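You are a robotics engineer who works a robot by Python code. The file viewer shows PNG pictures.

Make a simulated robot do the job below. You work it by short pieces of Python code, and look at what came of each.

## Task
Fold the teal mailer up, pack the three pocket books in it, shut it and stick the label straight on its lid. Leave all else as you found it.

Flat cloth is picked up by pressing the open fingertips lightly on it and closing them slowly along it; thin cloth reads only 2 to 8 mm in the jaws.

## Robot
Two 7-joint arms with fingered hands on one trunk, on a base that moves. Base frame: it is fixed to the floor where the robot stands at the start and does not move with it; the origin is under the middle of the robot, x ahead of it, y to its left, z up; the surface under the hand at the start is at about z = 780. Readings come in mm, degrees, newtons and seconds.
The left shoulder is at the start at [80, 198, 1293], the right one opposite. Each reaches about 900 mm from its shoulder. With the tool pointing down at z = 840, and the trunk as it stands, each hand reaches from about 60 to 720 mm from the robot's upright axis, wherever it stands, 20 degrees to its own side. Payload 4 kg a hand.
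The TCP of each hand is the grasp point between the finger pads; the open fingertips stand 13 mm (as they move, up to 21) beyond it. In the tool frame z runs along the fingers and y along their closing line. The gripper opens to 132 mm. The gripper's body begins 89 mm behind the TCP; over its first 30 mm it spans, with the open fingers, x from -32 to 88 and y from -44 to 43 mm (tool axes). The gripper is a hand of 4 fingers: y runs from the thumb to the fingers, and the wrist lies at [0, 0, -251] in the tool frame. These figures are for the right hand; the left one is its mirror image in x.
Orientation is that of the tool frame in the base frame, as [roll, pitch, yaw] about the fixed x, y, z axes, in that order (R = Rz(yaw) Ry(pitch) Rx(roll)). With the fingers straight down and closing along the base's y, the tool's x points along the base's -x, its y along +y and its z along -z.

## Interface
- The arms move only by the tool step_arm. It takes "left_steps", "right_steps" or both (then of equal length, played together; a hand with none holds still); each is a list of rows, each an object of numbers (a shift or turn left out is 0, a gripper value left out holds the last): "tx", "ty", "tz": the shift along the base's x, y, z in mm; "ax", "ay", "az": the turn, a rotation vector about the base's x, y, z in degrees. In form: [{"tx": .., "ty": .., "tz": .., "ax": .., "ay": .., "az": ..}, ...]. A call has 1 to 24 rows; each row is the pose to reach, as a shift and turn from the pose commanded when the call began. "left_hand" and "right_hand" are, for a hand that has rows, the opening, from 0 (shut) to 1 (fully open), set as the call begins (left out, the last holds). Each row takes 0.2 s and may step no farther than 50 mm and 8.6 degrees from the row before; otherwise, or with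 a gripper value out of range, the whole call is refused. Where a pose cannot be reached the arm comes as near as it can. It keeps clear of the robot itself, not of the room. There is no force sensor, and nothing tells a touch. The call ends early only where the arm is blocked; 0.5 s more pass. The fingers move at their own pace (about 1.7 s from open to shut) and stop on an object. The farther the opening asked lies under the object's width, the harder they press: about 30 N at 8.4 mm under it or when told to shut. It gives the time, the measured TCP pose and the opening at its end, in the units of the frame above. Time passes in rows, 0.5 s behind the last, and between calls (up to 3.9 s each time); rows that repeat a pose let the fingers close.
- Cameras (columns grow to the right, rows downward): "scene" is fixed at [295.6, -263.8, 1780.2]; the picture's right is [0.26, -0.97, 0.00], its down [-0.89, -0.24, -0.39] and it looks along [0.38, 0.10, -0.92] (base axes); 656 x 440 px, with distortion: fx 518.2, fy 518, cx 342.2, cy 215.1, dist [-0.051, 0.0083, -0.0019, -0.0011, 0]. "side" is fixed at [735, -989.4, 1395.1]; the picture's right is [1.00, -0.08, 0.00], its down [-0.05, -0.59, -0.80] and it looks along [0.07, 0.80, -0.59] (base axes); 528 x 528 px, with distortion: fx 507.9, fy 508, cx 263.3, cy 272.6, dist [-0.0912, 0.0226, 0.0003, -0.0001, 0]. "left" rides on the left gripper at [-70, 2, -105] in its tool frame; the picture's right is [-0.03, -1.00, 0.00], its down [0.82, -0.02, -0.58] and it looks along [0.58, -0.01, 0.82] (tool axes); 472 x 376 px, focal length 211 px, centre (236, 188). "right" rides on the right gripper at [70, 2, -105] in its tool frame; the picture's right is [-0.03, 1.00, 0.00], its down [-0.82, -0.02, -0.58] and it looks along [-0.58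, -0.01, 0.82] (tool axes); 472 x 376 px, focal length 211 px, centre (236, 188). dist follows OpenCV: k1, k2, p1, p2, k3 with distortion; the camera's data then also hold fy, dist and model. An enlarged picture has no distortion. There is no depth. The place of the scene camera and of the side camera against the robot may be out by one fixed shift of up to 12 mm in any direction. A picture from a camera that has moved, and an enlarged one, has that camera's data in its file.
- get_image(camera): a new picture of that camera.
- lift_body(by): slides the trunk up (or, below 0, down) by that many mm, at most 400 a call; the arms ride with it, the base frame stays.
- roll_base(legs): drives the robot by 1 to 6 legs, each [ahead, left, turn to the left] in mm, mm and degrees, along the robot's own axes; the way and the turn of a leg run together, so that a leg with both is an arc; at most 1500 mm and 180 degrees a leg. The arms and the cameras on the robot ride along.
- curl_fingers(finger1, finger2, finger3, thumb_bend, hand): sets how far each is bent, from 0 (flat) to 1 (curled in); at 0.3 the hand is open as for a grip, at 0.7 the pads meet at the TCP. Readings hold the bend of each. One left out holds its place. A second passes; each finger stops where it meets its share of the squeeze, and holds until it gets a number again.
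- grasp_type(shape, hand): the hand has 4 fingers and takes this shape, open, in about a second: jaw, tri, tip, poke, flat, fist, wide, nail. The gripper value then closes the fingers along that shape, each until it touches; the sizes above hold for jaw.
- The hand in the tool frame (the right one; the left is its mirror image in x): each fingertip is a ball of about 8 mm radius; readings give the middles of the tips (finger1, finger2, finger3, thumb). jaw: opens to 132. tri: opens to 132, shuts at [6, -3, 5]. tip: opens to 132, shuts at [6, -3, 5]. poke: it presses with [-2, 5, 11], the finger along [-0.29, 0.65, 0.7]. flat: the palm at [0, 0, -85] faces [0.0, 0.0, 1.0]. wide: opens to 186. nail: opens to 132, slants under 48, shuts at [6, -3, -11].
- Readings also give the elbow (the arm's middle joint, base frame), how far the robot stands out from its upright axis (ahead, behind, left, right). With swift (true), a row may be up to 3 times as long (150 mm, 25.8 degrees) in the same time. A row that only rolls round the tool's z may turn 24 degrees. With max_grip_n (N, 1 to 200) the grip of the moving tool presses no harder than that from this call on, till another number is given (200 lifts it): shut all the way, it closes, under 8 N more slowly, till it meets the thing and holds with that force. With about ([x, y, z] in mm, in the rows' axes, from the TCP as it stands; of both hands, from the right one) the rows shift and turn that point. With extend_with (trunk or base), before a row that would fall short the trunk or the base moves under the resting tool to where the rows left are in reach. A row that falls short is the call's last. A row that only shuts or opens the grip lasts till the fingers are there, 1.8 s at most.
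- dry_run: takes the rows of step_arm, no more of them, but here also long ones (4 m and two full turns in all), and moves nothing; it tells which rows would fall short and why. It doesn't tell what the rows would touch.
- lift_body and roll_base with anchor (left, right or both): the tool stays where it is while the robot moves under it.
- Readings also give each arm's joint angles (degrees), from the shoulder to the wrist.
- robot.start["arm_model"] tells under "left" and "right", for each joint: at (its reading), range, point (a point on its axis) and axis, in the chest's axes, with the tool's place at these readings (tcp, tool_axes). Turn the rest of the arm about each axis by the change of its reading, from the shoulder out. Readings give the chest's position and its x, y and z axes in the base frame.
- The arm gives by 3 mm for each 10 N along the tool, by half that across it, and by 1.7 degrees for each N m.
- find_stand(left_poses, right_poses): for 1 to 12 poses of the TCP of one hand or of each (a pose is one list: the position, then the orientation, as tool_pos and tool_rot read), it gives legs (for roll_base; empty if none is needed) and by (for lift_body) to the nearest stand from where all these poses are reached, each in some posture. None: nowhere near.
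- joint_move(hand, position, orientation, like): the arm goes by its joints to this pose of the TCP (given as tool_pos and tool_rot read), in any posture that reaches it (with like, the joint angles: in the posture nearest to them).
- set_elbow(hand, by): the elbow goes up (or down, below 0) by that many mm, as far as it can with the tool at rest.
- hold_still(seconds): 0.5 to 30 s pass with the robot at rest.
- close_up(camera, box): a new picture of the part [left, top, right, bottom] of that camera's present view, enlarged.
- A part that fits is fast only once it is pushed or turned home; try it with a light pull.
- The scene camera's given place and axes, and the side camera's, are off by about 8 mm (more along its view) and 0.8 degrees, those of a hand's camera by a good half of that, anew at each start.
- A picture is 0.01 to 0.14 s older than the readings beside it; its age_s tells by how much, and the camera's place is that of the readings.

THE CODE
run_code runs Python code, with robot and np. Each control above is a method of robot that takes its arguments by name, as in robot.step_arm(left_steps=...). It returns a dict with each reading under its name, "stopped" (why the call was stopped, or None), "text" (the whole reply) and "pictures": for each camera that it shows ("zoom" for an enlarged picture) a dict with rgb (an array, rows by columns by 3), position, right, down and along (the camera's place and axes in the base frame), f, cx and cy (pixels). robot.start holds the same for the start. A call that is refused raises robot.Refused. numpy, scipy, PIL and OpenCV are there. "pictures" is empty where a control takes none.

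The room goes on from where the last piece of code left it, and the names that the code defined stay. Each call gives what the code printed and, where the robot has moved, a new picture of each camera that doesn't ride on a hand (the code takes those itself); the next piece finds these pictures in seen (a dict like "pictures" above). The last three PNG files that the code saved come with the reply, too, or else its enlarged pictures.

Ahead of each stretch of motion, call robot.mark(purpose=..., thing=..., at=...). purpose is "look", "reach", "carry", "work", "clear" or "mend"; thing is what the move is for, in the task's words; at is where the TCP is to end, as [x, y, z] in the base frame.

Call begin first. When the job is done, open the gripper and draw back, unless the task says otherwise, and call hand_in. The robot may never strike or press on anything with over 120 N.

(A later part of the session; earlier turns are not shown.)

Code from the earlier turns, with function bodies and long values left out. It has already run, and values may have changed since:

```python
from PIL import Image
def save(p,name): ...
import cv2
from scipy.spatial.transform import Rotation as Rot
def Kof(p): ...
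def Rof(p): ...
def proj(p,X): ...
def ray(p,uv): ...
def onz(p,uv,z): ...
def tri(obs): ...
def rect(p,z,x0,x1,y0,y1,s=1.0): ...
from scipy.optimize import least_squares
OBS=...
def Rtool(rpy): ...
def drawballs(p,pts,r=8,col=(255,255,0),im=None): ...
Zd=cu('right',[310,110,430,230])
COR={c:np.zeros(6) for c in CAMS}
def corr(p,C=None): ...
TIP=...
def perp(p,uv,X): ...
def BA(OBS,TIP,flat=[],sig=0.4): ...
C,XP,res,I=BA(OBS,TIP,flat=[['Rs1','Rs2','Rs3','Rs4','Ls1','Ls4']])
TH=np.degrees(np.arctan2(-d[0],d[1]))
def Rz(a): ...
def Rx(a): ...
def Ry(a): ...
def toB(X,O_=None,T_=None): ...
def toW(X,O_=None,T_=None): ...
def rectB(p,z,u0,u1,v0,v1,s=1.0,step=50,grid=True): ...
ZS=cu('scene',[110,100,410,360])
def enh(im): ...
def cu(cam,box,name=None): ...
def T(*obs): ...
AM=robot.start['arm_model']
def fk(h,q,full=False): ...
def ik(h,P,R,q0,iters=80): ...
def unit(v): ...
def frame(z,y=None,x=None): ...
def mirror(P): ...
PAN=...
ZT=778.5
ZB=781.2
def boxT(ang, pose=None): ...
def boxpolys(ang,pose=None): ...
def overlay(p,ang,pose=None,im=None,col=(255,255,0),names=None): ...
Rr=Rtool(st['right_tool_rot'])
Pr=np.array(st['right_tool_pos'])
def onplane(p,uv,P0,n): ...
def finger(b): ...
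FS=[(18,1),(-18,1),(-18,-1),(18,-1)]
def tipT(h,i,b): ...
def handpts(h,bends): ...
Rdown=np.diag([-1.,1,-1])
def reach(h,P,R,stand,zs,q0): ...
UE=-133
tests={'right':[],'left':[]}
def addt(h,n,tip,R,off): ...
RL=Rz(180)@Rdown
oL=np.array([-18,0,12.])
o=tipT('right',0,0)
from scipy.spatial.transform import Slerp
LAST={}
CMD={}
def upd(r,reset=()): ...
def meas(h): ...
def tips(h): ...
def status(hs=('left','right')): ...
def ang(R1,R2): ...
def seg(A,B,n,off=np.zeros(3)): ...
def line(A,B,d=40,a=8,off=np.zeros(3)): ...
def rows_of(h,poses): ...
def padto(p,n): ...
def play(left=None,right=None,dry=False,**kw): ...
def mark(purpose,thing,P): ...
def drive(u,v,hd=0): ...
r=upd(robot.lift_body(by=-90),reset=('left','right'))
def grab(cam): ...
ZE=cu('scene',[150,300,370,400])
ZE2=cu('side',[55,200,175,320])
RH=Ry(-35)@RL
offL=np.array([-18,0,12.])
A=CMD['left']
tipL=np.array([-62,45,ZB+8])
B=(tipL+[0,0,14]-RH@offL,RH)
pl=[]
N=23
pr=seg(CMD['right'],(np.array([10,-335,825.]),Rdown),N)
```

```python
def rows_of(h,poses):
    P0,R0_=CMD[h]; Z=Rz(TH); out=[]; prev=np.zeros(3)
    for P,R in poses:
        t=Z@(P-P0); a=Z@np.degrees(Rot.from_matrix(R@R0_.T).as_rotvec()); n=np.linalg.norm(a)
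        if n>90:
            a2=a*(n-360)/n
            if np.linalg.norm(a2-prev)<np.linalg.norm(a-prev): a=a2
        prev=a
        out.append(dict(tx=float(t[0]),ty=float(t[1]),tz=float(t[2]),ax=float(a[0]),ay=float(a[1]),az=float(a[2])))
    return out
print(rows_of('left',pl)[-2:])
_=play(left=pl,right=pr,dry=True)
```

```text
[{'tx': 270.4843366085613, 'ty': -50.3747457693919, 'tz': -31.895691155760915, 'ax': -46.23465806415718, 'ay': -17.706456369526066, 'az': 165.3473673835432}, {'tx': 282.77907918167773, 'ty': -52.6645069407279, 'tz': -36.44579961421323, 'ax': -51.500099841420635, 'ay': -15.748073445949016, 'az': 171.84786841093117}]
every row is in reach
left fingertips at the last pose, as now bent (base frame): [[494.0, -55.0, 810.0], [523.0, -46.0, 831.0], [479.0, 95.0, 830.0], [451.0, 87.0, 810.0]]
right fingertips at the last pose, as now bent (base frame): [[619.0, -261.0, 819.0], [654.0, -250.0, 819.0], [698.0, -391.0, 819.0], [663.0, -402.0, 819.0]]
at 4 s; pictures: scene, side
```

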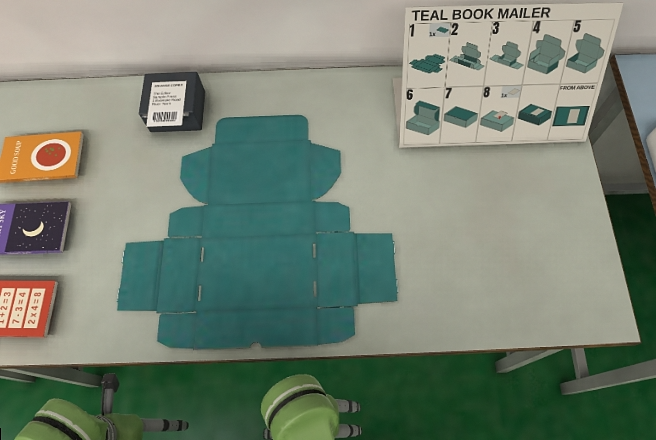

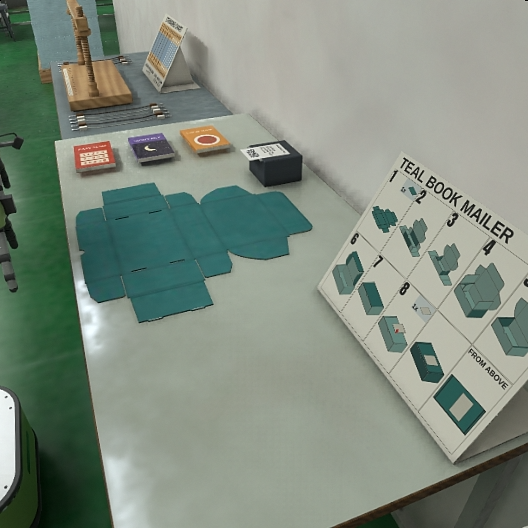

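```python
mark('reach','teal mailer',B[0])
play(left=pl,right=pr,left_hand=0.48); status()
L1=grab('left'); R1=grab('right')
Image.fromarray(cv2.resize(np.hstack([drawballs(corr(L1),toW(tips('left')),im=overlay(L1,{})),overlay(R1,{})]),None,fx=1.6,fy=1.6)).save('a.png')
Zx=cu('side',[40,150,200,310]); Image.fromarray(drawballs(corr(Zx),toW(tips('left')))).save('b.png')
```

```text
left P [-53.7  46.9 821.7] err [ 0.4  1.9 -1.7] roterr [-0.2  0.2 -0. ] gap 62.8 bend [0.51, 0.51, 0.51, 0.51] 
  q [-22.7, 5.5, 22.8, 92.6, 133.6, 106.5, 75.7] 
  tips [[-65.1, 7.5, 807.3], [-35.9, 7.9, 827.9], [-36.7, 86.4, 827.3], [-66.5, 86.7, 807.7]]
right P [  10.4 -335.6  822.5] err [ 0.4 -0.6 -2.5] roterr [ 0.1 -0.  -0.2] gap 132.0 bend [0.3, 0.3, 0.3, 0.3] 
  q [14.1, 48.2, 25.8, 22.0, 140.2, 118.2, 36.1] 
  tips [[-7.4, -261.5, 817.4], [29.2, -261.9, 817.4], [28.1, -409.5, 817.6], [-8.5, -409.0, 816.9]]
t 9.7 chest [-653.8    8.4 1201.9]
at 10 s; pictures: scene, side, a.png, b.png
```

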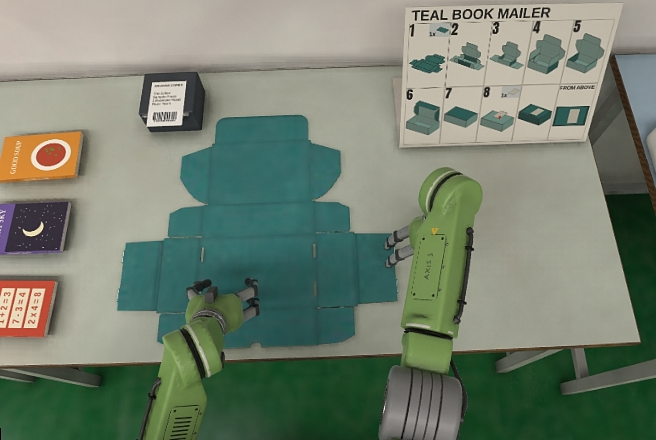

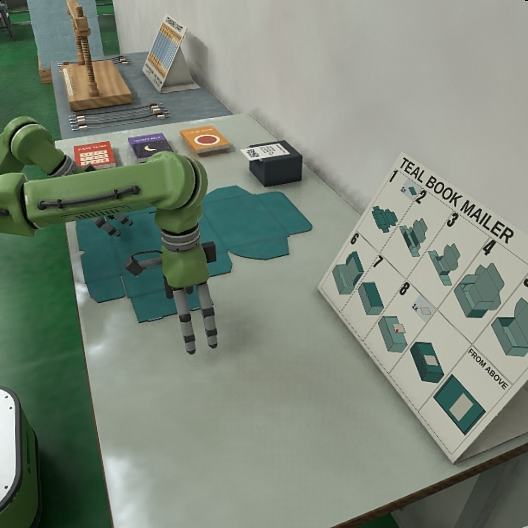

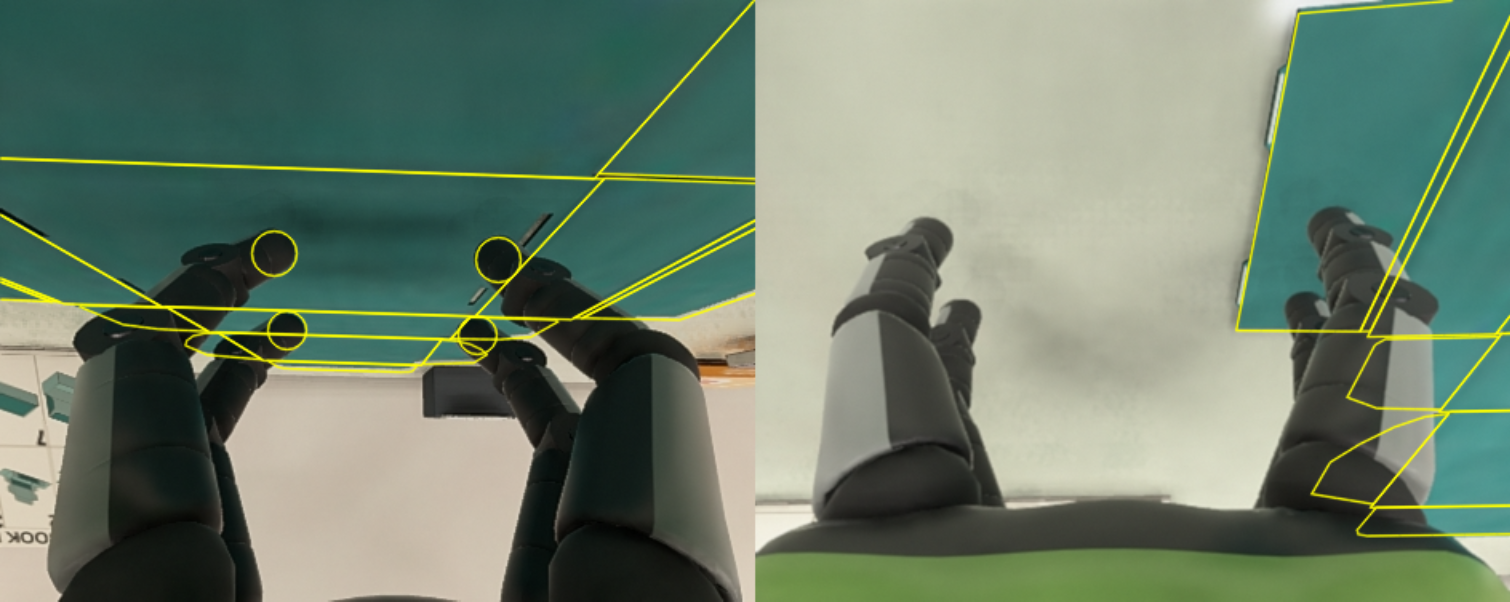

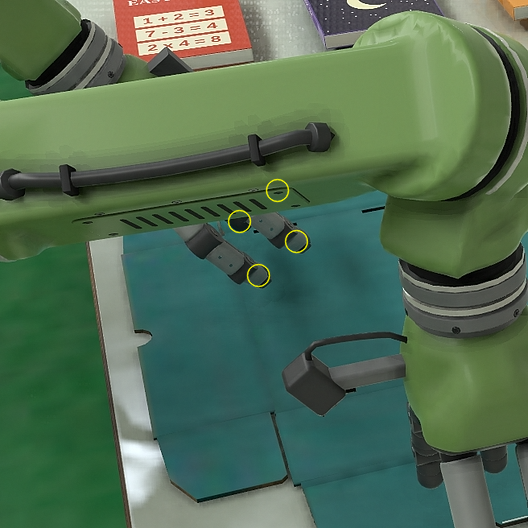

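```python
print(LAST['left_fingertips'])
for h in CMD: CMD[h]=meas(h)
RH=Ry(-35)@RL
offL=np.array(LAST['left_fingertips'])[[0,3]].mean(0); print(offL)
def at(tip,R,off): return (np.array(tip,float)-R@off,R)
K1=at([-62,46,792],RH,offL); K2=at([-62,46,785.5],RH,offL)
mark('reach','teal mailer',K2[0])
play(left=[K1,K2]); status(('left',)); print(LAST['left_fingertips'])
Zx=cu('left',[120,110,370,260],'a.png')
```

```text
[[-17.6, 39.4, 5.4], [18.1, 39.0, 5.2], [17.2, -39.5, 5.0], [-18.4, -39.8, 4.1]]
[-18.    -0.2    4.75]
left P [-50.8  46.2 808. ] err [-0.8  0.4  8.3] roterr [-0.2 -0.3 -0.1] gap 62.8 bend [0.51, 0.51, 0.51, 0.51] 
  q [-22.8, 5.8, 20.7, 91.4, 135.4, 102.2, 78.5] 
  tips [[-62.1, 6.8, 793.6], [-33.1, 7.2, 814.4], [-33.8, 85.7, 813.7], [-63.4, 86.0, 793.9]]
t 10.5 chest [-655.3    8.8 1202.4]
[[-17.6, 39.4, 5.4], [18.1, 39.0, 5.2], [17.2, -39.5, 5.0], [-18.4, -39.8, 4.1]]
at 11 s; pictures: scene, side, a.png
```

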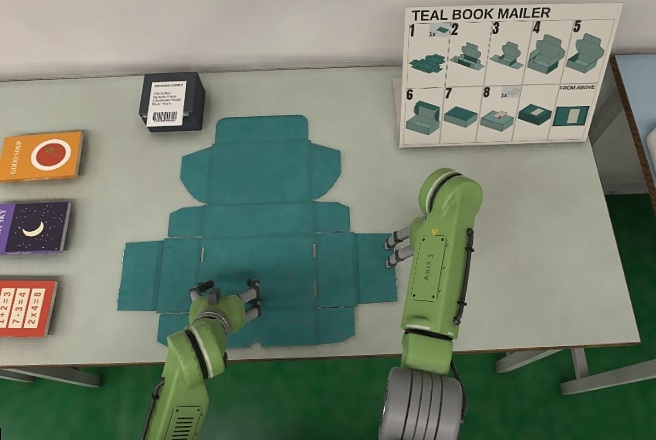

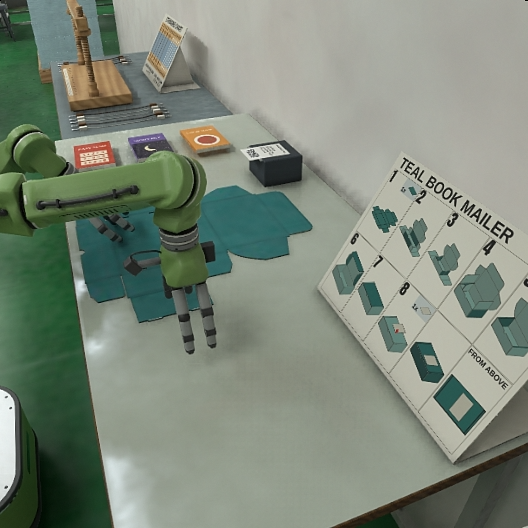

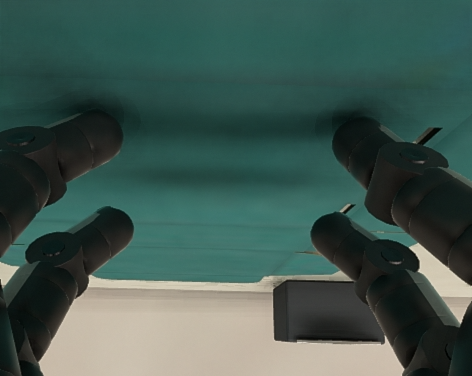

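```python
r=robot.get_image(camera='left'); print(r['text'], list(r.keys()))
L2=r['pictures']['left']; L2['cam']='left'; print(L2['position'],toB(L2['position']))
Zx=cu('left',[250,100,400,220]); Zy=cu('scene',[175,265,285,340]); Zz=cu('side',[85,200,155,270])
tp=toW(tips('left'))
Image.fromarray(drawballs(corr(Zx),tp,im=overlay(Zx,{}))).save('a.png')
Image.fromarray(drawballs(corr(Zy),tp)).save('b.png')
Image.fromarray(drawballs(corr(Zz),tp)).save('c.png')
for s in[(-56.7,112.5),(-56.7,118),(-24.8,112.5),(-24.8,118),(24.9,112.5),(56.7,112.5)]: print(s,proj(corr(Zx),toW([s[0],s[1],ZB])))
```

```text
taken ['stopped', 'text', 'taken', 'pictures']
[374.  -15.5 854. ] [-169.61   44.96  854.  ]
(-56.7, 112.5) [314.69 156.39]
(-56.7, 118) [342.51 157.31]
(-24.8, 112.5) [245.27 223.51]
(-24.8, 118) [267.89 224.24]
(24.9, 112.5) [177.27 289.26]
(56.7, 112.5) [147.85 317.7 ]
at 11 s; pictures: a.png, b.png, c.png
```

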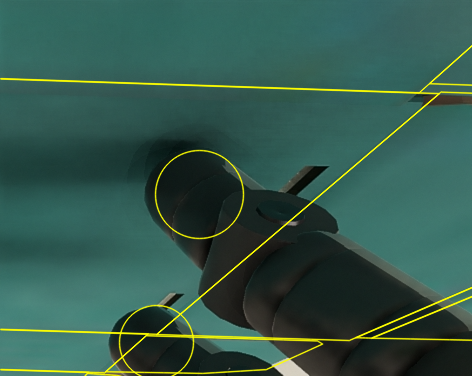

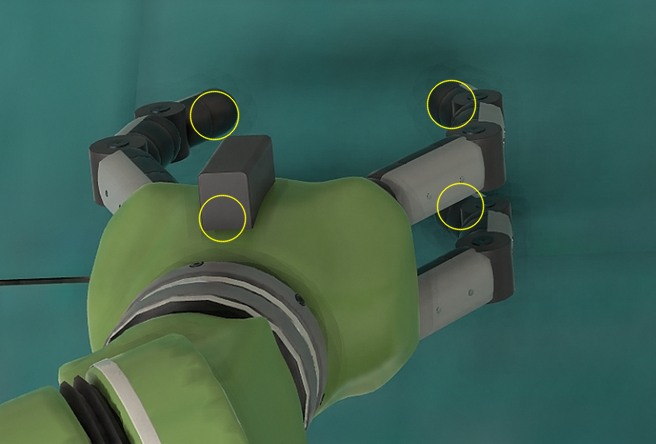

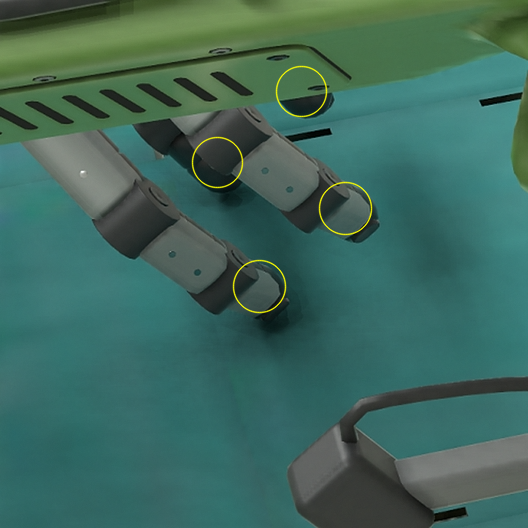

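```python
K=[at([-62-d,46,z],RH,offL) for d,z in[(4,789.5),(16,789.5),(32,789.5),(50,789.5)]]
mark('work','teal mailer',K[-1][0])
play(left=K); status(('left',)); print(LAST['left_fingertips'])
ZS1=cu('scene',[110,120,410,400])
Image.fromarray(overlay(ZS1,{},(np.eye(3),np.array([-50,0,ZB])))).save('a.png')
```

```text
left P [-100.    44.5  808.6] err [-0.  -1.3  4.9] roterr [-0.1 -0.3 -0.1] gap 63.4 bend [0.5, 0.51, 0.51, 0.51] 
  q [-26.2, -2.7, 23.2, 99.8, 131.4, 106.4, 78.7] 
  tips [[-111.2, 3.2, 793.8], [-82.3, 5.5, 814.9], [-83.0, 84.0, 814.4], [-112.6, 84.3, 794.6]]
t 11.8 chest [-653.9    9.  1202.7]
[[-17.7, 41.3, 5.7], [18.1, 39.0, 5.2], [17.2, -39.5, 5.0], [-18.4, -39.8, 4.1]]
at 12 s; pictures: scene, side, a.png
```

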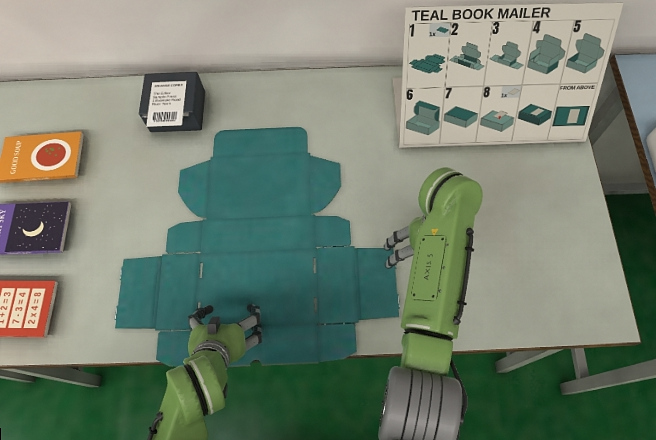

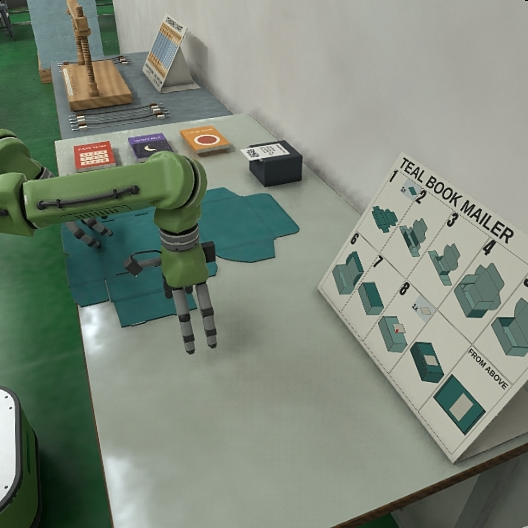

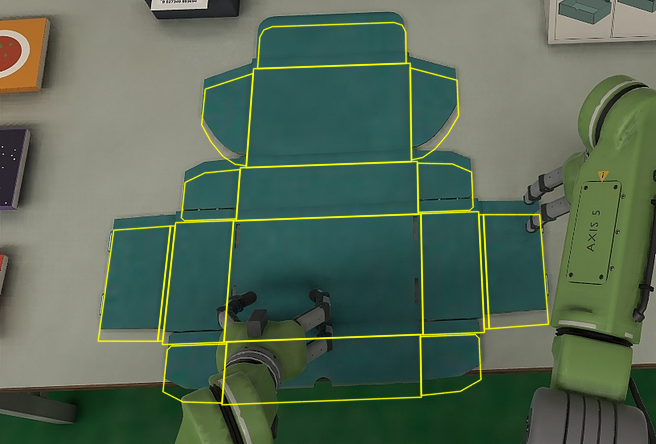

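```python
from scipy.optimize import minimize
def classify(p):
    im=cv2.GaussianBlur(p['rgb'],(0,0),0.8); hsv=cv2.cvtColor(im,cv2.COLOR_RGB2HSV).astype(int); H,S,V=hsv[...,0],hsv[...,1],hsv[...,2]
    teal=(H>=80)&(H<=102)&(S>70)&(V>28)
    table=(S<55)&(V>85)&(H>15)&(H<75); floor=(H>=55)&(H<76)&(S>120)
    return teal*1.0-(table|floor)*1.0
EDGE=-173.0
def mkpose(s):
    R=Rz(s.get('yaw',0)); t=np.array([s.get('u',0),s.get('v',0),ZB+s.get('dz',0)])
    if s.get('tilt',0):
        Rt=Ry(-s['tilt']); c=np.array([EDGE,0,ZT]); R=Rt@R; t=Rt@(t-c)+c
    return R,t
def rmask(q,s,shape):
    m=np.zeros((shape[0]*2,shape[1]*2),np.uint8); Tt=boxT(s,mkpose(s))
    for n in PAN:
        P=np.array([[u,v,0] for u,v in PAN[n][3]],float)
        for dz in(0,-2.7):
            uv=proj(q,toW((P+[0,0,dz])@Tt[n][0].T+Tt[n][1]))
            if np.abs(uv).max()<6000: cv2.fillPoly(m,[np.round(((uv+0.5)*2-0.5)*16).astype(np.int32)],255,cv2.LINE_8,4)
    return cv2.resize(m,(shape[1],shape[0]),interpolation=cv2.INTER_AREA)/255.
def fit(pics,s,keys,step=4):
    data=[(corr(p),classify(p)) for p in pics]
    def cost(x):
        t=dict(s); t.update(zip(keys,x))
        return -sum((rmask(q,t,c.shape)*c).sum() for q,c in data)
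    x0=np.array([s.get(k,0) for k in keys],float)
    sim=np.vstack([x0]+[x0+np.eye(len(keys))[i]*(1 if keys[i] in('yaw','tilt') else step) for i in range(len(keys))])
    r=minimize(cost,x0,method='Nelder-Mead',options=dict(initial_simplex=sim,xatol=0.1,fatol=1,maxfev=120*len(keys)))
    t=dict(s); t.update({k:round(float(v),2) for k,v in zip(keys,r.x)}); return t
def ov(p,s,**kw): return overlay(p,s,mkpose(s),**kw)
ST=fit([ZS1],dict(u=-35,v=0,yaw=0),['u','v','yaw']); print(ST, fit([ZS],dict(u=2,v=2,yaw=0),['u','v','yaw']))
Zx=cu('left',[120,90,370,260])
Image.fromarray(ov(ZS1,ST)).save('a.png'); Image.fromarray(ov(Zx,ST)).save('b.png')
```

```text
{'u': -32.68, 'v': 0.08, 'yaw': 0.44} {'u': 0.61, 'v': 0.56, 'yaw': 0.05}
at 12 s; pictures: a.png, b.png
```

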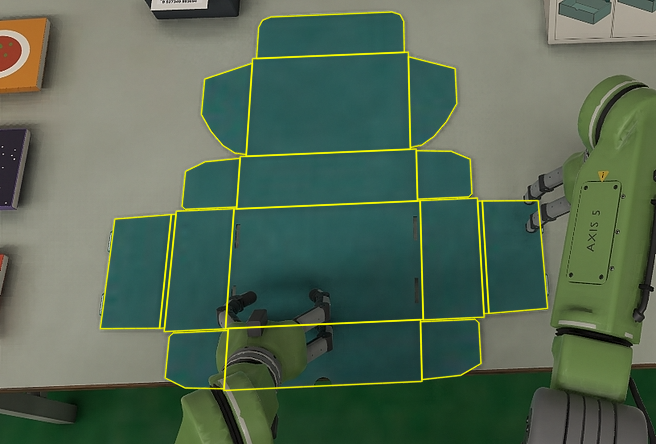

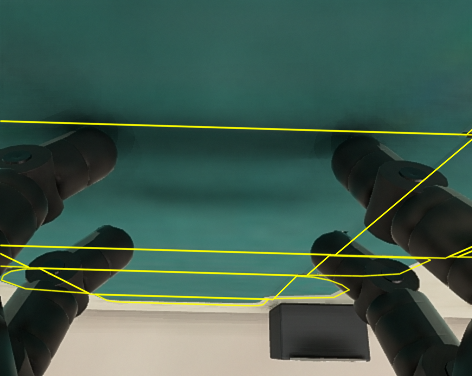

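```python
K=[at(p,RH,offL) for p in[(-112,44,801),(-108,38,806),(-100,28,807),(-92,18,804),(-89,14,797),(-89,14,791),(-89,14,787.5)]]
mark('mend','teal mailer',K[-1][0])
play(left=K,left_hand=1.0); status(('left',)); print(LAST['left_fingertips'])
```

```text
left P [-77.   12.7 805.2] err [-0.  -1.1  3.5] roterr [ 0.1 -0.1 -0.2] gap 130.7 bend [0.3, 0.3, 0.3, 0.31] 
  q [-28.7, 4.0, 21.5, 92.8, 130.8, 104.8, 82.1] 
  tips [[-89.4, -60.8, 790.9], [-59.4, -62.1, 811.0], [-59.4, 87.4, 811.3], [-88.4, 86.6, 791.0]]
t 13.5 chest [-653.4    9.  1202.8]
[[-18.1, 73.5, 4.6], [18.0, 74.7, 5.4], [17.7, -74.8, 5.1], [-17.7, -73.9, 5.0]]
at 14 s; pictures: scene, side
```

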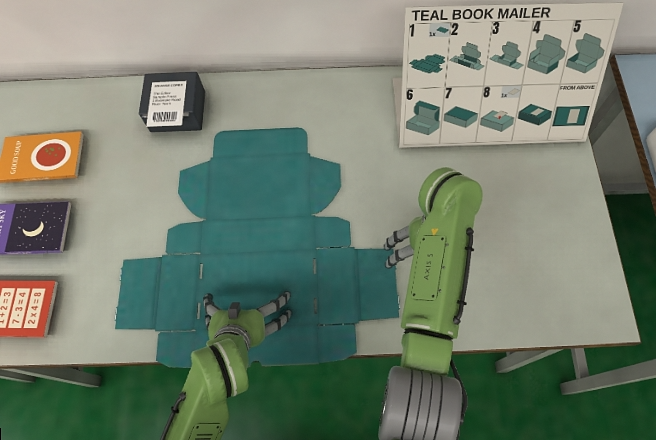

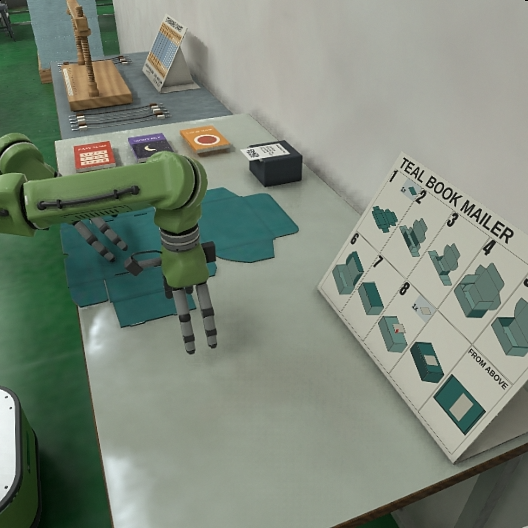

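```python
K=[at([-89-d,14,788.0],RH,offL) for d in(6,20,38,56,70,76)]
mark('work','teal mailer',K[-1][0])
play(left=K); status(('left',))
# refit the cameras with the board's true height
TIP2=list(TIP)
for k in['Rs1','Rs4','Ls1','Ls4','Lid_R','Lid_L','F_R','F_L','Rin_b','Lin_b']:
    X=XP[k].copy(); X[2]=783
    for p,uv in OBS[k]:
        TIP2+= [(p,uv,X)]*2
C,XP2,res,I=BA(OBS,TIP2,flat=[list(OBS)]); COR.update(C); print(C, XP2['Rs1'],XP['Rs1'],XP2['Lid_L'],XP['Lid_L'])
ZB=783.0; ZT=780.0
ZS1=cu('scene',[110,140,410,420])
ST=fit([ZS1],dict(u=-105,v=0,yaw=0),['u','v','yaw']); print(ST)
Image.fromarray(ov(ZS1,ST)).save('a.png')
```

```text
left P [-153.7   13.   805.5] err [-0.7 -0.8  3.3] roterr [ 0.1 -0.1 -0.2] gap 131.5 bend [0.3, 0.3, 0.3, 0.3] 
  q [-34.9, -8.3, 24.7, 104.7, 124.7, 110.8, 83.4] 
  tips [[-166.0, -60.4, 791.2], [-136.0, -61.8, 811.3], [-136.0, 87.7, 811.6], [-165.9, 87.3, 789.5]]
t 15.2 chest [-653.6    9.  1202.7]
{'scene': array([-1.56, -1.18, -2.09, -0.24,  0.49, -0.04]), 'side': array([ 4.19, -0.89, -8.91, -0.05,  0.31,  0.1 ]), 'left': array([-3.22, -4.43,  0.94, -0.4 ,  0.15,  0.39]), 'right': array([ 0.29,  3.23, -5.78,  0.29,  0.  , -0.01])} [ 528.49 -132.59  782.76] [ 528.51 -132.69  781.24] [806.38 187.28 782.65] [806.49 187.33 781.08]
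{'u': -34.53, 'v': 0.25, 'yaw': 0.46}
at 15 s; pictures: scene, side, a.png
```

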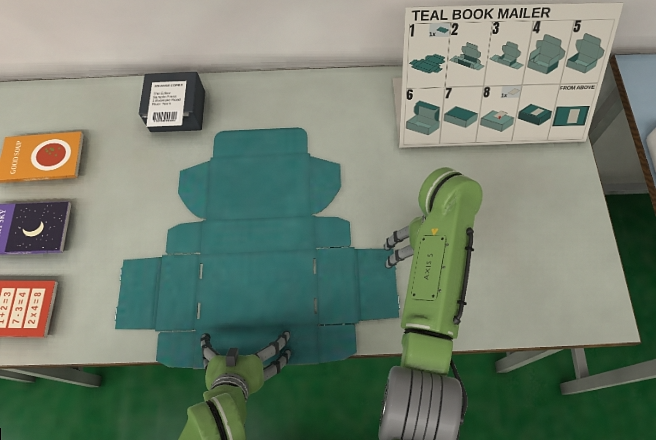

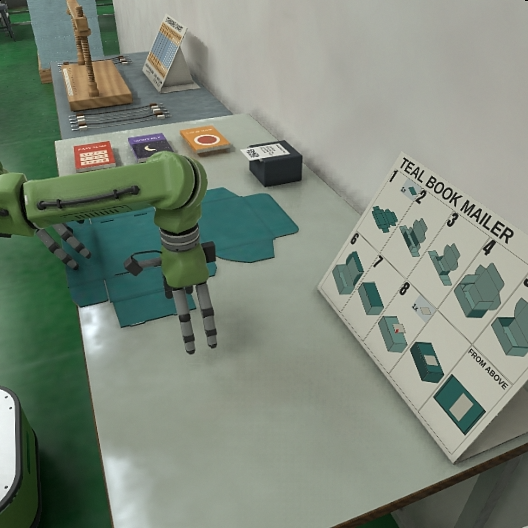

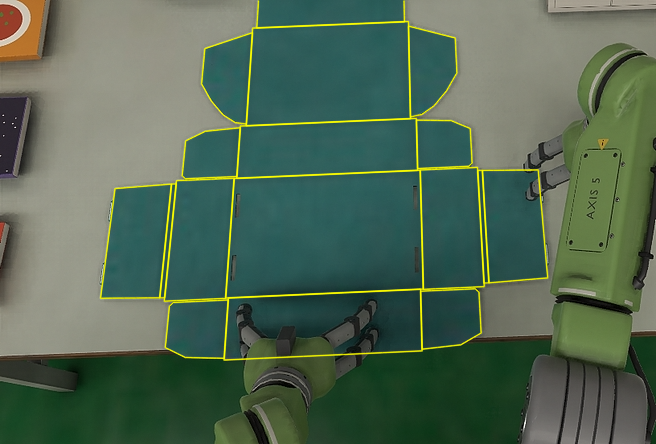

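```python
mark('reach','front wall of the teal mailer',[-300,-110,720])
r=upd(robot.curl_fingers(finger1=0,finger2=0,finger3=0,thumb_bend=0,hand='right')); status(('right',)); print(LAST['right_fingertips'],LAST['right_shape'])
R2=grab('right'); Zx=cu('scene',[350,210,450,290]); Zy=cu('side',[150,260,260,370])
Image.fromarray(drawballs(corr(R2),toW(tips('right')))).save('a.png')
Image.fromarray(drawballs(corr(Zx),toW(tips('right')))).save('b.png')
Image.fromarray(drawballs(corr(Zy),toW(tips('right')))).save('c.png')
```

```text
right P [  10.3 -336.2  822.5] err [-0.1 -0.6  0. ] roterr [ 0.   0.1 -0. ] gap 186.4 bend [0.01, 0.01, 0.01, 0.01] 
  q [14.1, 48.2, 25.8, 22.0, 140.2, 118.2, 36.1] 
  tips [[-7.7, -232.5, 835.9], [28.5, -233.1, 835.6], [27.7, -438.8, 835.5], [-8.3, -435.2, 832.0]]
t 16.1 chest [-653.6    8.9 1202.7]
[[18.4, 103.7, -13.2], [-17.8, 103.2, -13.0], [-17.8, -102.5, -13.2], [18.2, -99.0, -9.6]] fingers
at 16 s; pictures: scene, side, a.png, b.png, c.png
```

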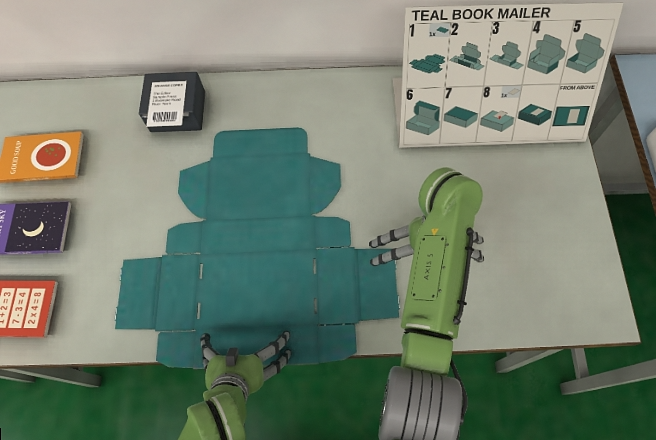

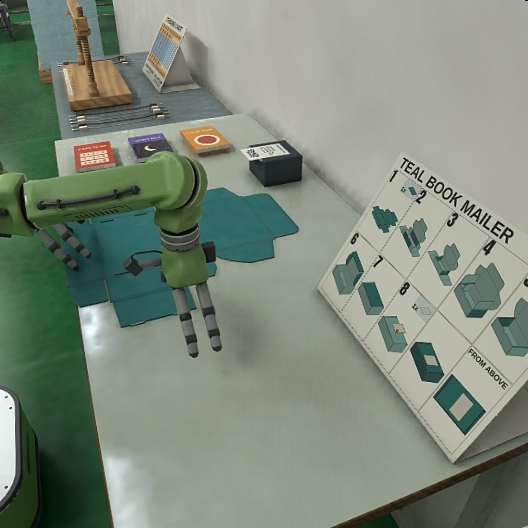

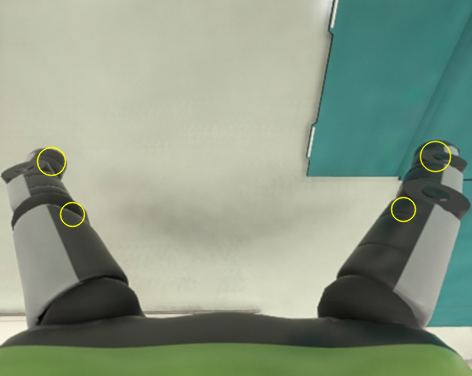

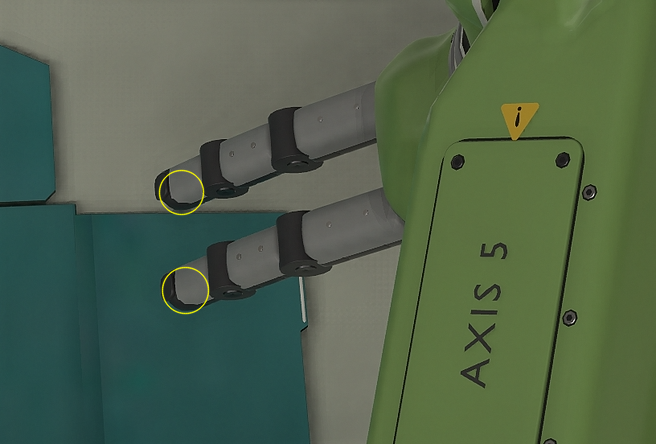

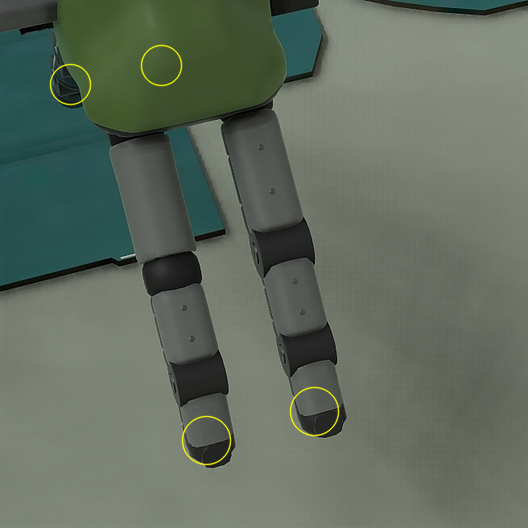

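```python
Zx=cu('right',[380,130,472,230],'a.png'); Zy=cu('left',[310,120,430,240],'b.png')
Image.fromarray(cv2.resize(L2['rgb'],None,fx=2,fy=2,interpolation=cv2.INTER_CUBIC)).save('c.png')
```

```text
at 16 s; pictures: a.png, b.png, c.png
```

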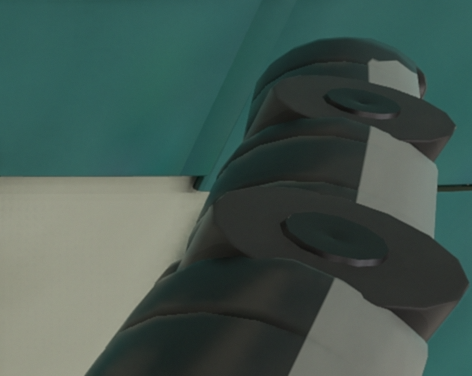

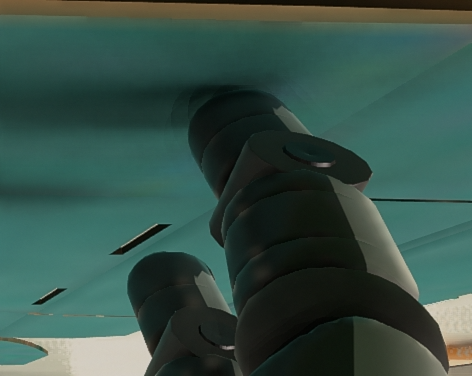

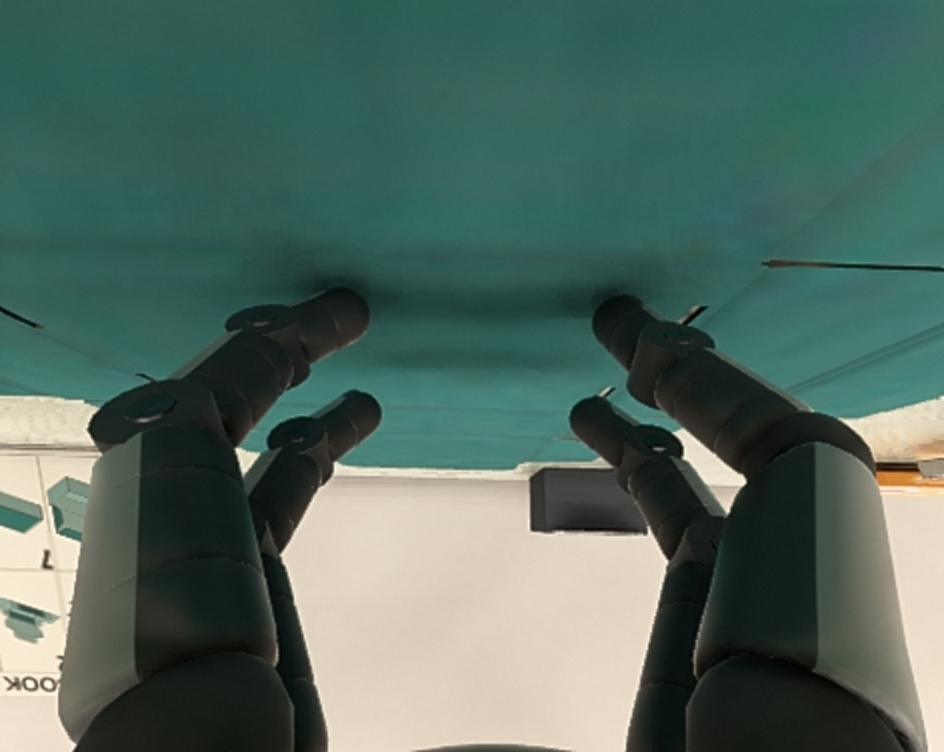

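```python
def camT(h):
    m=1 if h=='right' else -1
    return m
def intool(p,uv,P,R,xx):
    X=onplane(p,uv,toW(P+R@np.array([xx,0,0])),Rz(TH)@R[:,0]); return R.T@(toB(X)-P)
P,R=meas('right')
print('b0 PIP',intool(Zx,(335,237),P,R,28),'DIP',intool(Zx,(362,101),P,R,27))
PL2=np.array([-50.8,46.2,808.]); RL2=Rot.from_rotvec(np.radians([-.2,-.3,-.1])).as_matrix()@RH
print('gap63 PIP',intool(L2,(149/2-.25,406/2-.25),PL2,RL2,-28),'DIP',intool(L2,(259/2-.25,318/2-.25),PL2,RL2,-27))
P,R=meas('right')
print('open PIP',intool(Zd,(786-472,224),toB(Pr),Rz(TH).T@Rr,28),'DIP',intool(Zd,(736-472,109),toB(Pr),Rz(TH).T@Rr,27))
```

```text
b0 PIP [ 28.    65.96 -56.77] DIP [ 27.    89.44 -30.54]
gap63 PIP [-28.    57.26 -48.89] DIP [-27.    53.67 -15.01]
open PIP [ 28.    58.86 -49.35] DIP [ 27.    71.69 -16.36]
at 16 s; pictures: none, as the robot has not moved
```

```python
_B=[0,0.3,0.5,0.7,1.0]
_J=np.array([[[24,-88],[66,-56.8],[89.4,-30.5],[103.3,-13.1]],[[24,-88],[58.9,-49],[71.7,-16.4],[74,5]],[[24,-88],[57.5,-48.5],[54.3,-15],[41,5]],[[24,-88],[42.6,-39],[28,-7],[8,5]],[[24,-88],[30,-36],[0,-18],[-21,-22]]])
def finger(b): return np.array([[np.interp(b,_B,_J[:,j,k]) for k in range(2)] for j in range(4)])
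def polydist(X,P):
    n=unit(np.cross(P[1]-P[0],P[2]-P[1])); h=(X-P[0])@n; inside=np.ones(len(X),bool); dm=np.full(len(X),1e9); c=P.mean(0)
    for i in range(len(P)):
        a,b=P[i],P[(i+1)%len(P)]; e=b-a; m=np.cross(n,e); m*=np.sign((c-a)@m); inside&=((X-a)@m>=0)
        t=np.clip((X-a)@e/(e@e),0,1); dm=np.minimum(dm,np.linalg.norm(X-a-t[:,None]*e,axis=1))
    return np.where(inside,np.abs(h),dm)
def midpolys(s):
    Tt=boxT(s,mkpose(s)); return {n:np.array([[u,v,-1.5] for u,v in PAN[n][3]])@Tt[n][0].T+Tt[n][1] for n in PAN}
def boxd(X,lo,hi):
    d=np.maximum(np.array(lo)-X,X-np.array(hi)); return np.linalg.norm(np.maximum(d,0),axis=1)+np.minimum(d.max(1),0)
OBST={'table':([-173,-800,750],[505,700,780]),'disp':([342,138,780],[455,256,856]),'red':([-123,401,780],[-13,580,805]),'purple':([50,401,780],[162,580,805]),'orange':([222,400,780],[335,581,805]),'card':([278,-680,780],[480,-305,1000]),'wall':([505,-900,700],[600,900,2000])}
def world_hand(h,pose,b):
    P,r,lb=handpts(h,b if hasattr(b,'__len__') else [b]*4); return P@pose[1].T+pose[0],r,lb
def clear(h,pose,b,s,other=None,thr=8):
    X,r,lb=world_hand(h,pose,b); out=[]
    for n,(lo,hi) in OBST.items():
        d=boxd(X,lo,hi)-r; i=d.argmin(); out.append((n,lb[i],round(float(d[i]),1)))
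    if s is not None:
        for n,P in midpolys(s).items():
            d=polydist(X,P)-r-1.5; i=d.argmin(); out.append((n,lb[i],round(float(d[i]),1)))
    if other is not None:
        Y,r2,lb2=world_hand('left' if h=='right' else 'right',*other); D=np.linalg.norm(X[:,None]-Y[None],axis=2)-r[:,None]-r2[None]; i,j=np.unravel_index(D.argmin(),D.shape); out.append(('other:'+lb2[j],lb[i],round(float(D[i,j])-25,1)))
    return [o for o in out if o[2]<thr]
def ikcheck(h,poses,every=1):
    q=np.array(LAST[h+'_joint angles']); c=toB(LAST['chest position']); Rc=Rz(TH).T@np.array(LAST['chest axes']).T
    for i,(P,R) in enumerate(poses):
        q,ep,er=ik(h,Rc.T@(P-c),Rc.T@R,q,40)
        if i%every==0 or i==len(poses)-1 or ep>1 or er>0.5: print(' ',i,q.round(0),round(ep,1),round(er,1),'elbow',(Rc@fk(h,q,True)[2][3]+c).round(0))
from scipy.interpolate import PchipInterpolator
def Rp(yaw,tilt,h='right',lean=0):
    # probe fingers point across the table to the other side; yaw turns them, tilt raises them
    return Rz(yaw)@Rx(tilt)@Ry(lean)@Rdown if h=='right' else Rz(-yaw)@Rx(-tilt)@Ry(lean)@RL
def spline(keys,mk,d=40,a=8,n=None):
    # keys: rows of parameters ; mk(params)->pose ; even steps along a smooth curve through them
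    keys=np.array(keys,float); ps=[mk(k) for k in keys]
    dl=[max(np.linalg.norm(p[0]-q[0])/d,np.linalg.norm(k1[:3]-k0[:3])/d,ang(p[1],q[1])/a,1e-3) for p,q,k0,k1 in zip(ps,ps[1:],keys,keys[1:])]
    t=np.concatenate([[0],np.cumsum(dl)]); f=PchipInterpolator(t,keys); ts=np.linspace(0,t[-1],300); ks=f(ts); ps=[mk(k) for k in ks]
    dl=[max(np.linalg.norm(p[0]-q[0])/d,np.linalg.norm(k1[:3]-k0[:3])/d,ang(p[1],q[1])/a) for p,q,k0,k1 in zip(ps,ps[1:],ks,ks[1:])]
    L=np.concatenate([[0],np.cumsum(dl)]); n=max(n or 1,int(np.ceil(L[-1])))
    return [mk(f(np.interp(x,L,ts))) for x in np.linspace(0,L[-1],n+1)[1:]]
oP=np.array([0,103.4,-13.1])
mkR=lambda k: at(k[:3],Rp(k[3],k[4]),oP)
CMD['right']=meas('right'); t0=CMD['right'][0]+CMD['right'][1]@oP
pr=spline([list(t0)+[0,0],[-70,-205,850,-35,6],[-160,-130,845,-68,22],[-203,-85,800,-85,34],[-200,-75,766,-88,38],[-186,-75,764,-88,38]],mkR,d=42)
mkL=lambda k: at(k[:3],Ry(-k[3])@RL,offL)
pl=spline([[-165,14,788,35],[-160,14,800,34],[-110,16,812,18],[-52,18,803,2],[-46,18,787.5,0]],mkL,d=25,a=6)
print(len(pr),len(pl))
for i,p in enumerate(pr): print(i,(p[0]+p[1]@oP).round(0),clear('right',p,0,ST,(padto(pl,30)[i],0.3),thr=12))
ikcheck('right',pr,3); ikcheck('left',pl,3)
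_=play(left=pl,right=pr,dry=True)
```

```text
14 7
0 [  -5. -230.  840.] []
1 [ -22. -226.  844.] []
2 [ -39. -219.  848.] []
3 [ -56. -212.  850.] []
4 [ -74. -203.  850.] []
5 [ -93. -191.  850.] []
6 [-112. -176.  849.] []
7 [-130. -159.  848.] []
8 [-148. -142.  846.] []
9 [-165. -125.  844.] []
10 [-184. -109.  833.] []
11 [-199.  -93.  814.] []
12 [-203.  -80.  786.] [('front', 'tip1', 7.1)]
13 [-186.  -75.  764.] [('table', 'tip1', 4.5), ('front', 'f1_2', 7.3)]
  0 [ 15.  36.  38.  28. 135. 127.  38.] 0.0 0.0 elbow [-315. -257. 1052.]
  3 [ 16.   4.  64.  44. 129. 142.  50.] 0.0 0.0 elbow [-403. -237. 1003.]
  6 [ 13. -26.  70.  73. 136. 140.  77.] 0.0 0.0 elbow [-509. -204.  955.]
  9 [  0. -39.  45. 112. 148. 119. 122.] 0.0 0.0 elbow [-628. -188.  910.]
  12 [-19. -42.  23. 125. 150.  87. 166.] 38.4 5.7 elbow [-704. -232.  908.]
  13 [-17. -43.  23. 125. 152.  84. 166.] 68.8 7.2 elbow [-708. -229.  910.]
  0 [-32.  -4.  27. 101. 124. 118.  77.] 0.0 0.0 elbow [-503.  161.  894.]
  3 [-24.  14.  31.  74. 124. 134.  62.] 0.0 0.0 elbow [-406.  131.  946.]
  6 [-19.  42.  16.  44. 135. 127.  64.] 0.0 0.0 elbow [-317.  118. 1017.]
right hand would fall short: row 13, 14 (row 13: joint 7 at its end (1 is at the shoulder); short by 25.0 mm and 4.0 degrees; another posture of the arm reaches the last pose; with extend_with the robot looks for a place from which the rows are in reach)
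left fingertips at the last pose, as now bent (base frame): [[522.0, -77.0, 790.0], [556.0, -66.0, 790.0], [512.0, 75.0, 790.0], [477.0, 64.0, 789.0]]
right fingertips at the last pose, as now bent (base frame): [[387.0, -117.0, 765.0], [399.0, -151.0, 765.0], [246.0, -206.0, 639.0], [239.0, -170.0, 639.0]]
at 16 s; pictures: scene, side
```

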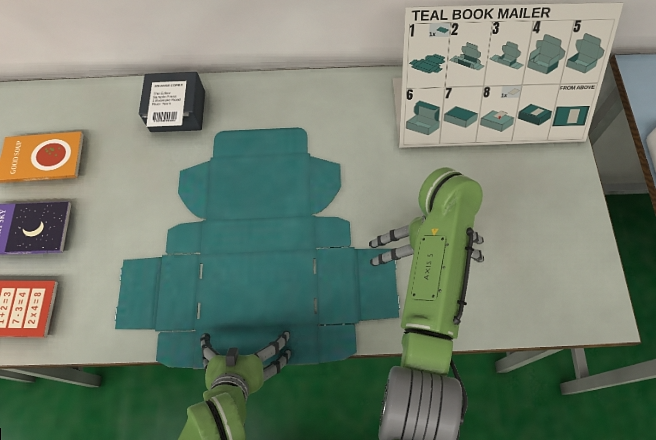

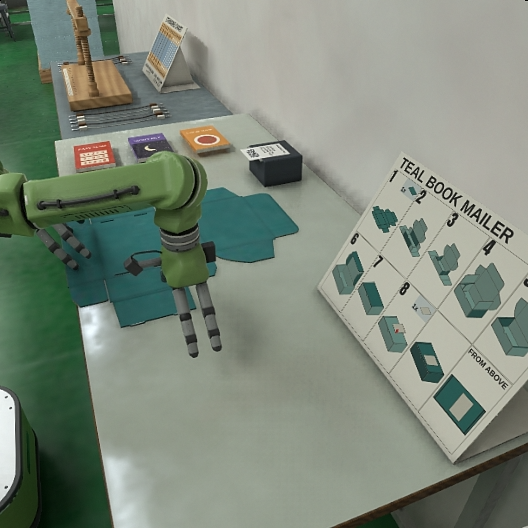

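```python
c=toB(LAST['chest position'])
for v in(-75,-95):
  for yaw in(-60,-70,-78):
    for tilt in(28,35):
        P,R=at([-186,v,764],Rp(yaw,tilt),oP)
        q,ep,er=ik('right',P-c,R,[0,-39,45,112,148,119,122]); print(v,yaw,tilt,q.round(0),round(ep,1),round(er,1))
```

```text
-75 -60 28 [-17. -50.  45. 112. 148. 100. 138.] 55.3 8.0
-75 -60 35 [-24. -55.  45. 112. 148.  84. 154.] 67.4 11.2
-75 -70 28 [-13. -36.  23. 116. 157.  89. 146.] 0.0 0.0
-75 -70 35 [-26. -58.  45. 112. 148.  79. 167.] 61.4 5.9
-75 -78 28 [-21. -36.  22. 116. 150.  89. 163.] 0.0 0.0
-75 -78 35 [-22. -36.  16. 117. 153.  74. 170.] 0.0 0.0
-95 -60 28 [-12. -49.  45. 112. 148. 103. 132.] 55.3 9.0
-95 -60 35 [-21. -55.  45. 112. 148.  86. 150.] 67.1 12.7
-95 -70 28 [ -7. -37.  23. 116. 160.  89. 141.] 0.0 0.0
-95 -70 35 [-23. -58.  45. 112. 148.  79. 165.] 60.3 7.4
-95 -78 28 [-15. -37.  22. 117. 153.  88. 157.] 0.0 0.0
-95 -78 35 [-16. -37.  16. 118. 157.  73. 164.] 0.0 0.0
at 16 s; pictures: none, as the robot has not moved
```

```python
def ik(h,P,R,q0,iters=60):
    rg=np.array(AM[h]['range'],float); q0=np.clip(np.array(q0,float),rg[:,0]+.01,rg[:,1]-.01); mid=rg.mean(1); half=(rg[:,1]-rg[:,0])/2
    def f(q):
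        p,r=fk(h,q); return np.concatenate([(p-P),4*np.degrees(Rot.from_matrix(r@R.T).as_rotvec()),0.5*((q-mid)/half)**5])
    def J(q):
        p,r,pts,axs=fk(h,q,True); return np.vstack([np.cross(axs,p-pts).T*np.pi/180,4*axs.T,np.diag(2.5*((q-mid)/half)**4/half)])
    s=least_squares(f,q0,J,bounds=(rg[:,0],rg[:,1]),max_nfev=iters); q=s.x; p,r=fk(h,q)
    return q,np.linalg.norm(P-p),ang(R,r)
pr=spline([list(t0)+[0,0],[-70,-205,850,-30,5],[-160,-140,845,-58,19],[-203,-98,800,-73,30],[-200,-88,767,-76,33],[-186,-88,764,-76,33]],mkR,d=42)
for i,p in enumerate(pr): print(i,(p[0]+p[1]@oP).round(0),clear('right',p,0,ST,(padto(pl,30)[i],0.3),thr=12))
ikcheck('right',pr,3)
_=play(left=pl,right=pr,dry=True)
```

```text
0 [  -9. -229.  841.] []
1 [ -29. -222.  846.] []
2 [ -49. -214.  849.] []
3 [ -71. -205.  850.] []
4 [ -94. -192.  850.] []
5 [-116. -176.  849.] []
6 [-138. -158.  847.] []
7 [-159. -141.  845.] []
8 [-180. -124.  836.] []
9 [-198. -108.  816.] []
10 [-203.  -94.  789.] [('front', 'tip1', 4.7), ('feR', 'tip1', 8.7)]
11 [-186.  -88.  764.] [('table', 'tip1', 0.7), ('front', 'f1_2', 5.5), ('feR', 'f1_2', 10.0)]
  0 [ 15.  35.  36.  33. 133. 130.  36.] 0.0 0.0 elbow [-318. -256. 1042.]
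  3 [ 15.  -4.  75.  38. 133. 137.  54.] 0.0 0.0 elbow [-423. -231. 1013.]
  6 [ 13. -33.  67.  84. 140. 138.  81.] 0.0 0.0 elbow [-544. -196.  942.]
  9 [ -4. -34.  19. 129. 154. 105. 131.] 0.0 0.0 elbow [-681. -195.  893.]
  11 [-15. -29.   4. 125. 157.  79. 159.] 0.0 0.0 elbow [-692. -220.  889.]
every row is in reach
left fingertips at the last pose, as now bent (base frame): [[522.0, -77.0, 790.0], [556.0, -66.0, 790.0], [512.0, 75.0, 790.0], [477.0, 64.0, 789.0]]
right fingertips at the last pose, as now bent (base frame): [[388.0, -131.0, 765.0], [406.0, -162.0, 765.0], [259.0, -253.0, 653.0], [244.0, -219.0, 653.0]]
at 16 s; pictures: scene, side
```

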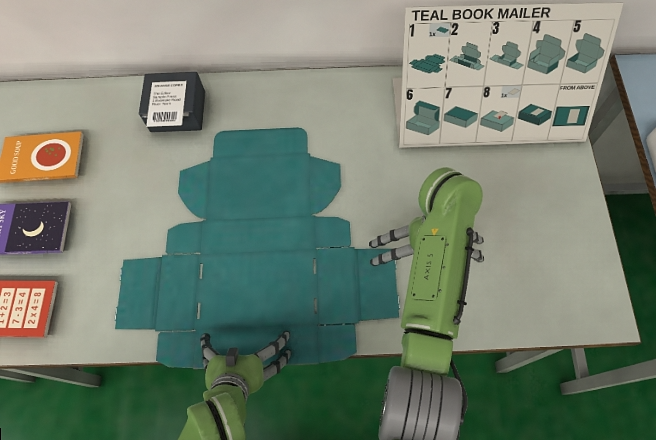

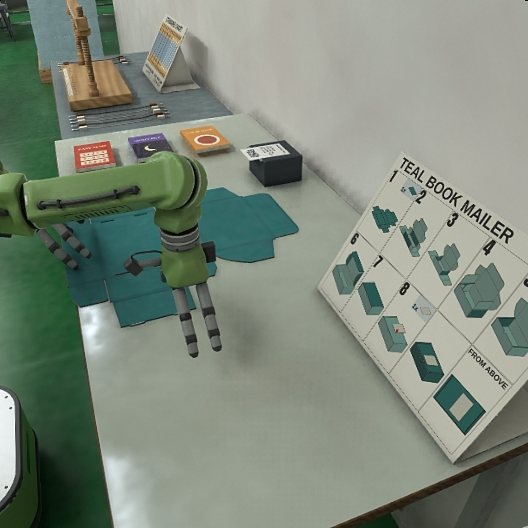

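```python
o2=np.array([-17.9,103.3,-13.0]); o1=np.array([18.2,103.5,-13.1])
mkR2=lambda k: at(k[:3],Rp(k[3],k[4]),o2)
t0=CMD['right'][0]+CMD['right'][1]@o2
pr=spline([list(t0)+[0,0],[-56,-214,850,-30,5],[-150,-155,845,-58,19],[-201,-114,803,-73,30],[-203,-103,778,-76,33],[-199,-102,765,-76,33]],mkR2,d=40)
for i,p in enumerate(pr): print(i,(p[0]+p[1]@o2).round(0),clear('right',p,0,ST,(padto(pl,30)[i],0.3),thr=12))
mark('reach','front wall of the teal mailer',pr[-1][0])
play(left=pl,right=pr); status()
R2=grab('right'); L3=grab('left')
Zx=cu('scene',[230,320,350,400]); Zy=cu('side',[40,240,130,330])
Image.fromarray(cv2.resize(drawballs(corr(R2),toW(tips('right')),im=ov(R2,ST)),None,fx=2,fy=2)).save('a.png')
Image.fromarray(drawballs(corr(Zx),toW(tips('right')),im=ov(Zx,ST))).save('b.png')
Image.fromarray(drawballs(corr(Zy),toW(tips('right')),im=ov(Zy,ST))).save('c.png')
```

```text
0 [   8. -231.  841.] []
1 [ -13. -227.  846.] []
2 [ -35. -221.  849.] []
3 [ -57. -214.  850.] []
4 [ -81. -203.  850.] []
5 [-103. -189.  849.] []
6 [-126. -173.  847.] []
7 [-148. -156.  845.] []
8 [-171. -141.  837.] []
9 [-192. -126.  820.] []
10 [-202. -111.  797.] []
11 [-199. -102.  765.] [('front', 'tip1', 11.6)]
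left P [-28.1  18.4 795.5] err [-0.1  0.6  3.2] roterr [ 0.2 -0.  -0.1] gap 131.5 bend [0.3, 0.3, 0.3, 0.3] 
  q [-19.1, 42.1, 14.5, 46.1, 133.5, 128.9, 62.7] 
  tips [[-46.4, -55.1, 790.6], [-10.3, -56.3, 789.8], [-10.3, 93.1, 790.7], [-47.5, 92.6, 789.8]]
right P [-280.5 -103.8  700.6] err [-0.   0.1  2.8] roterr [-0.3 -0.1 -0. ] gap 187.2 bend [0.0, 0.0, 0.0, 0.01] 
  q [-18.0, -42.1, 21.7, 117.9, 155.9, 76.2, 162.8] 
  tips [[-207.6, -66.3, 768.1], [-199.2, -101.5, 767.8], [-366.6, -143.8, 655.9], [-370.5, -107.7, 654.6]]
t 19.6 chest [-655.     8.2 1202.8]
at 20 s; pictures: scene, side, a.png, b.png, c.png
```

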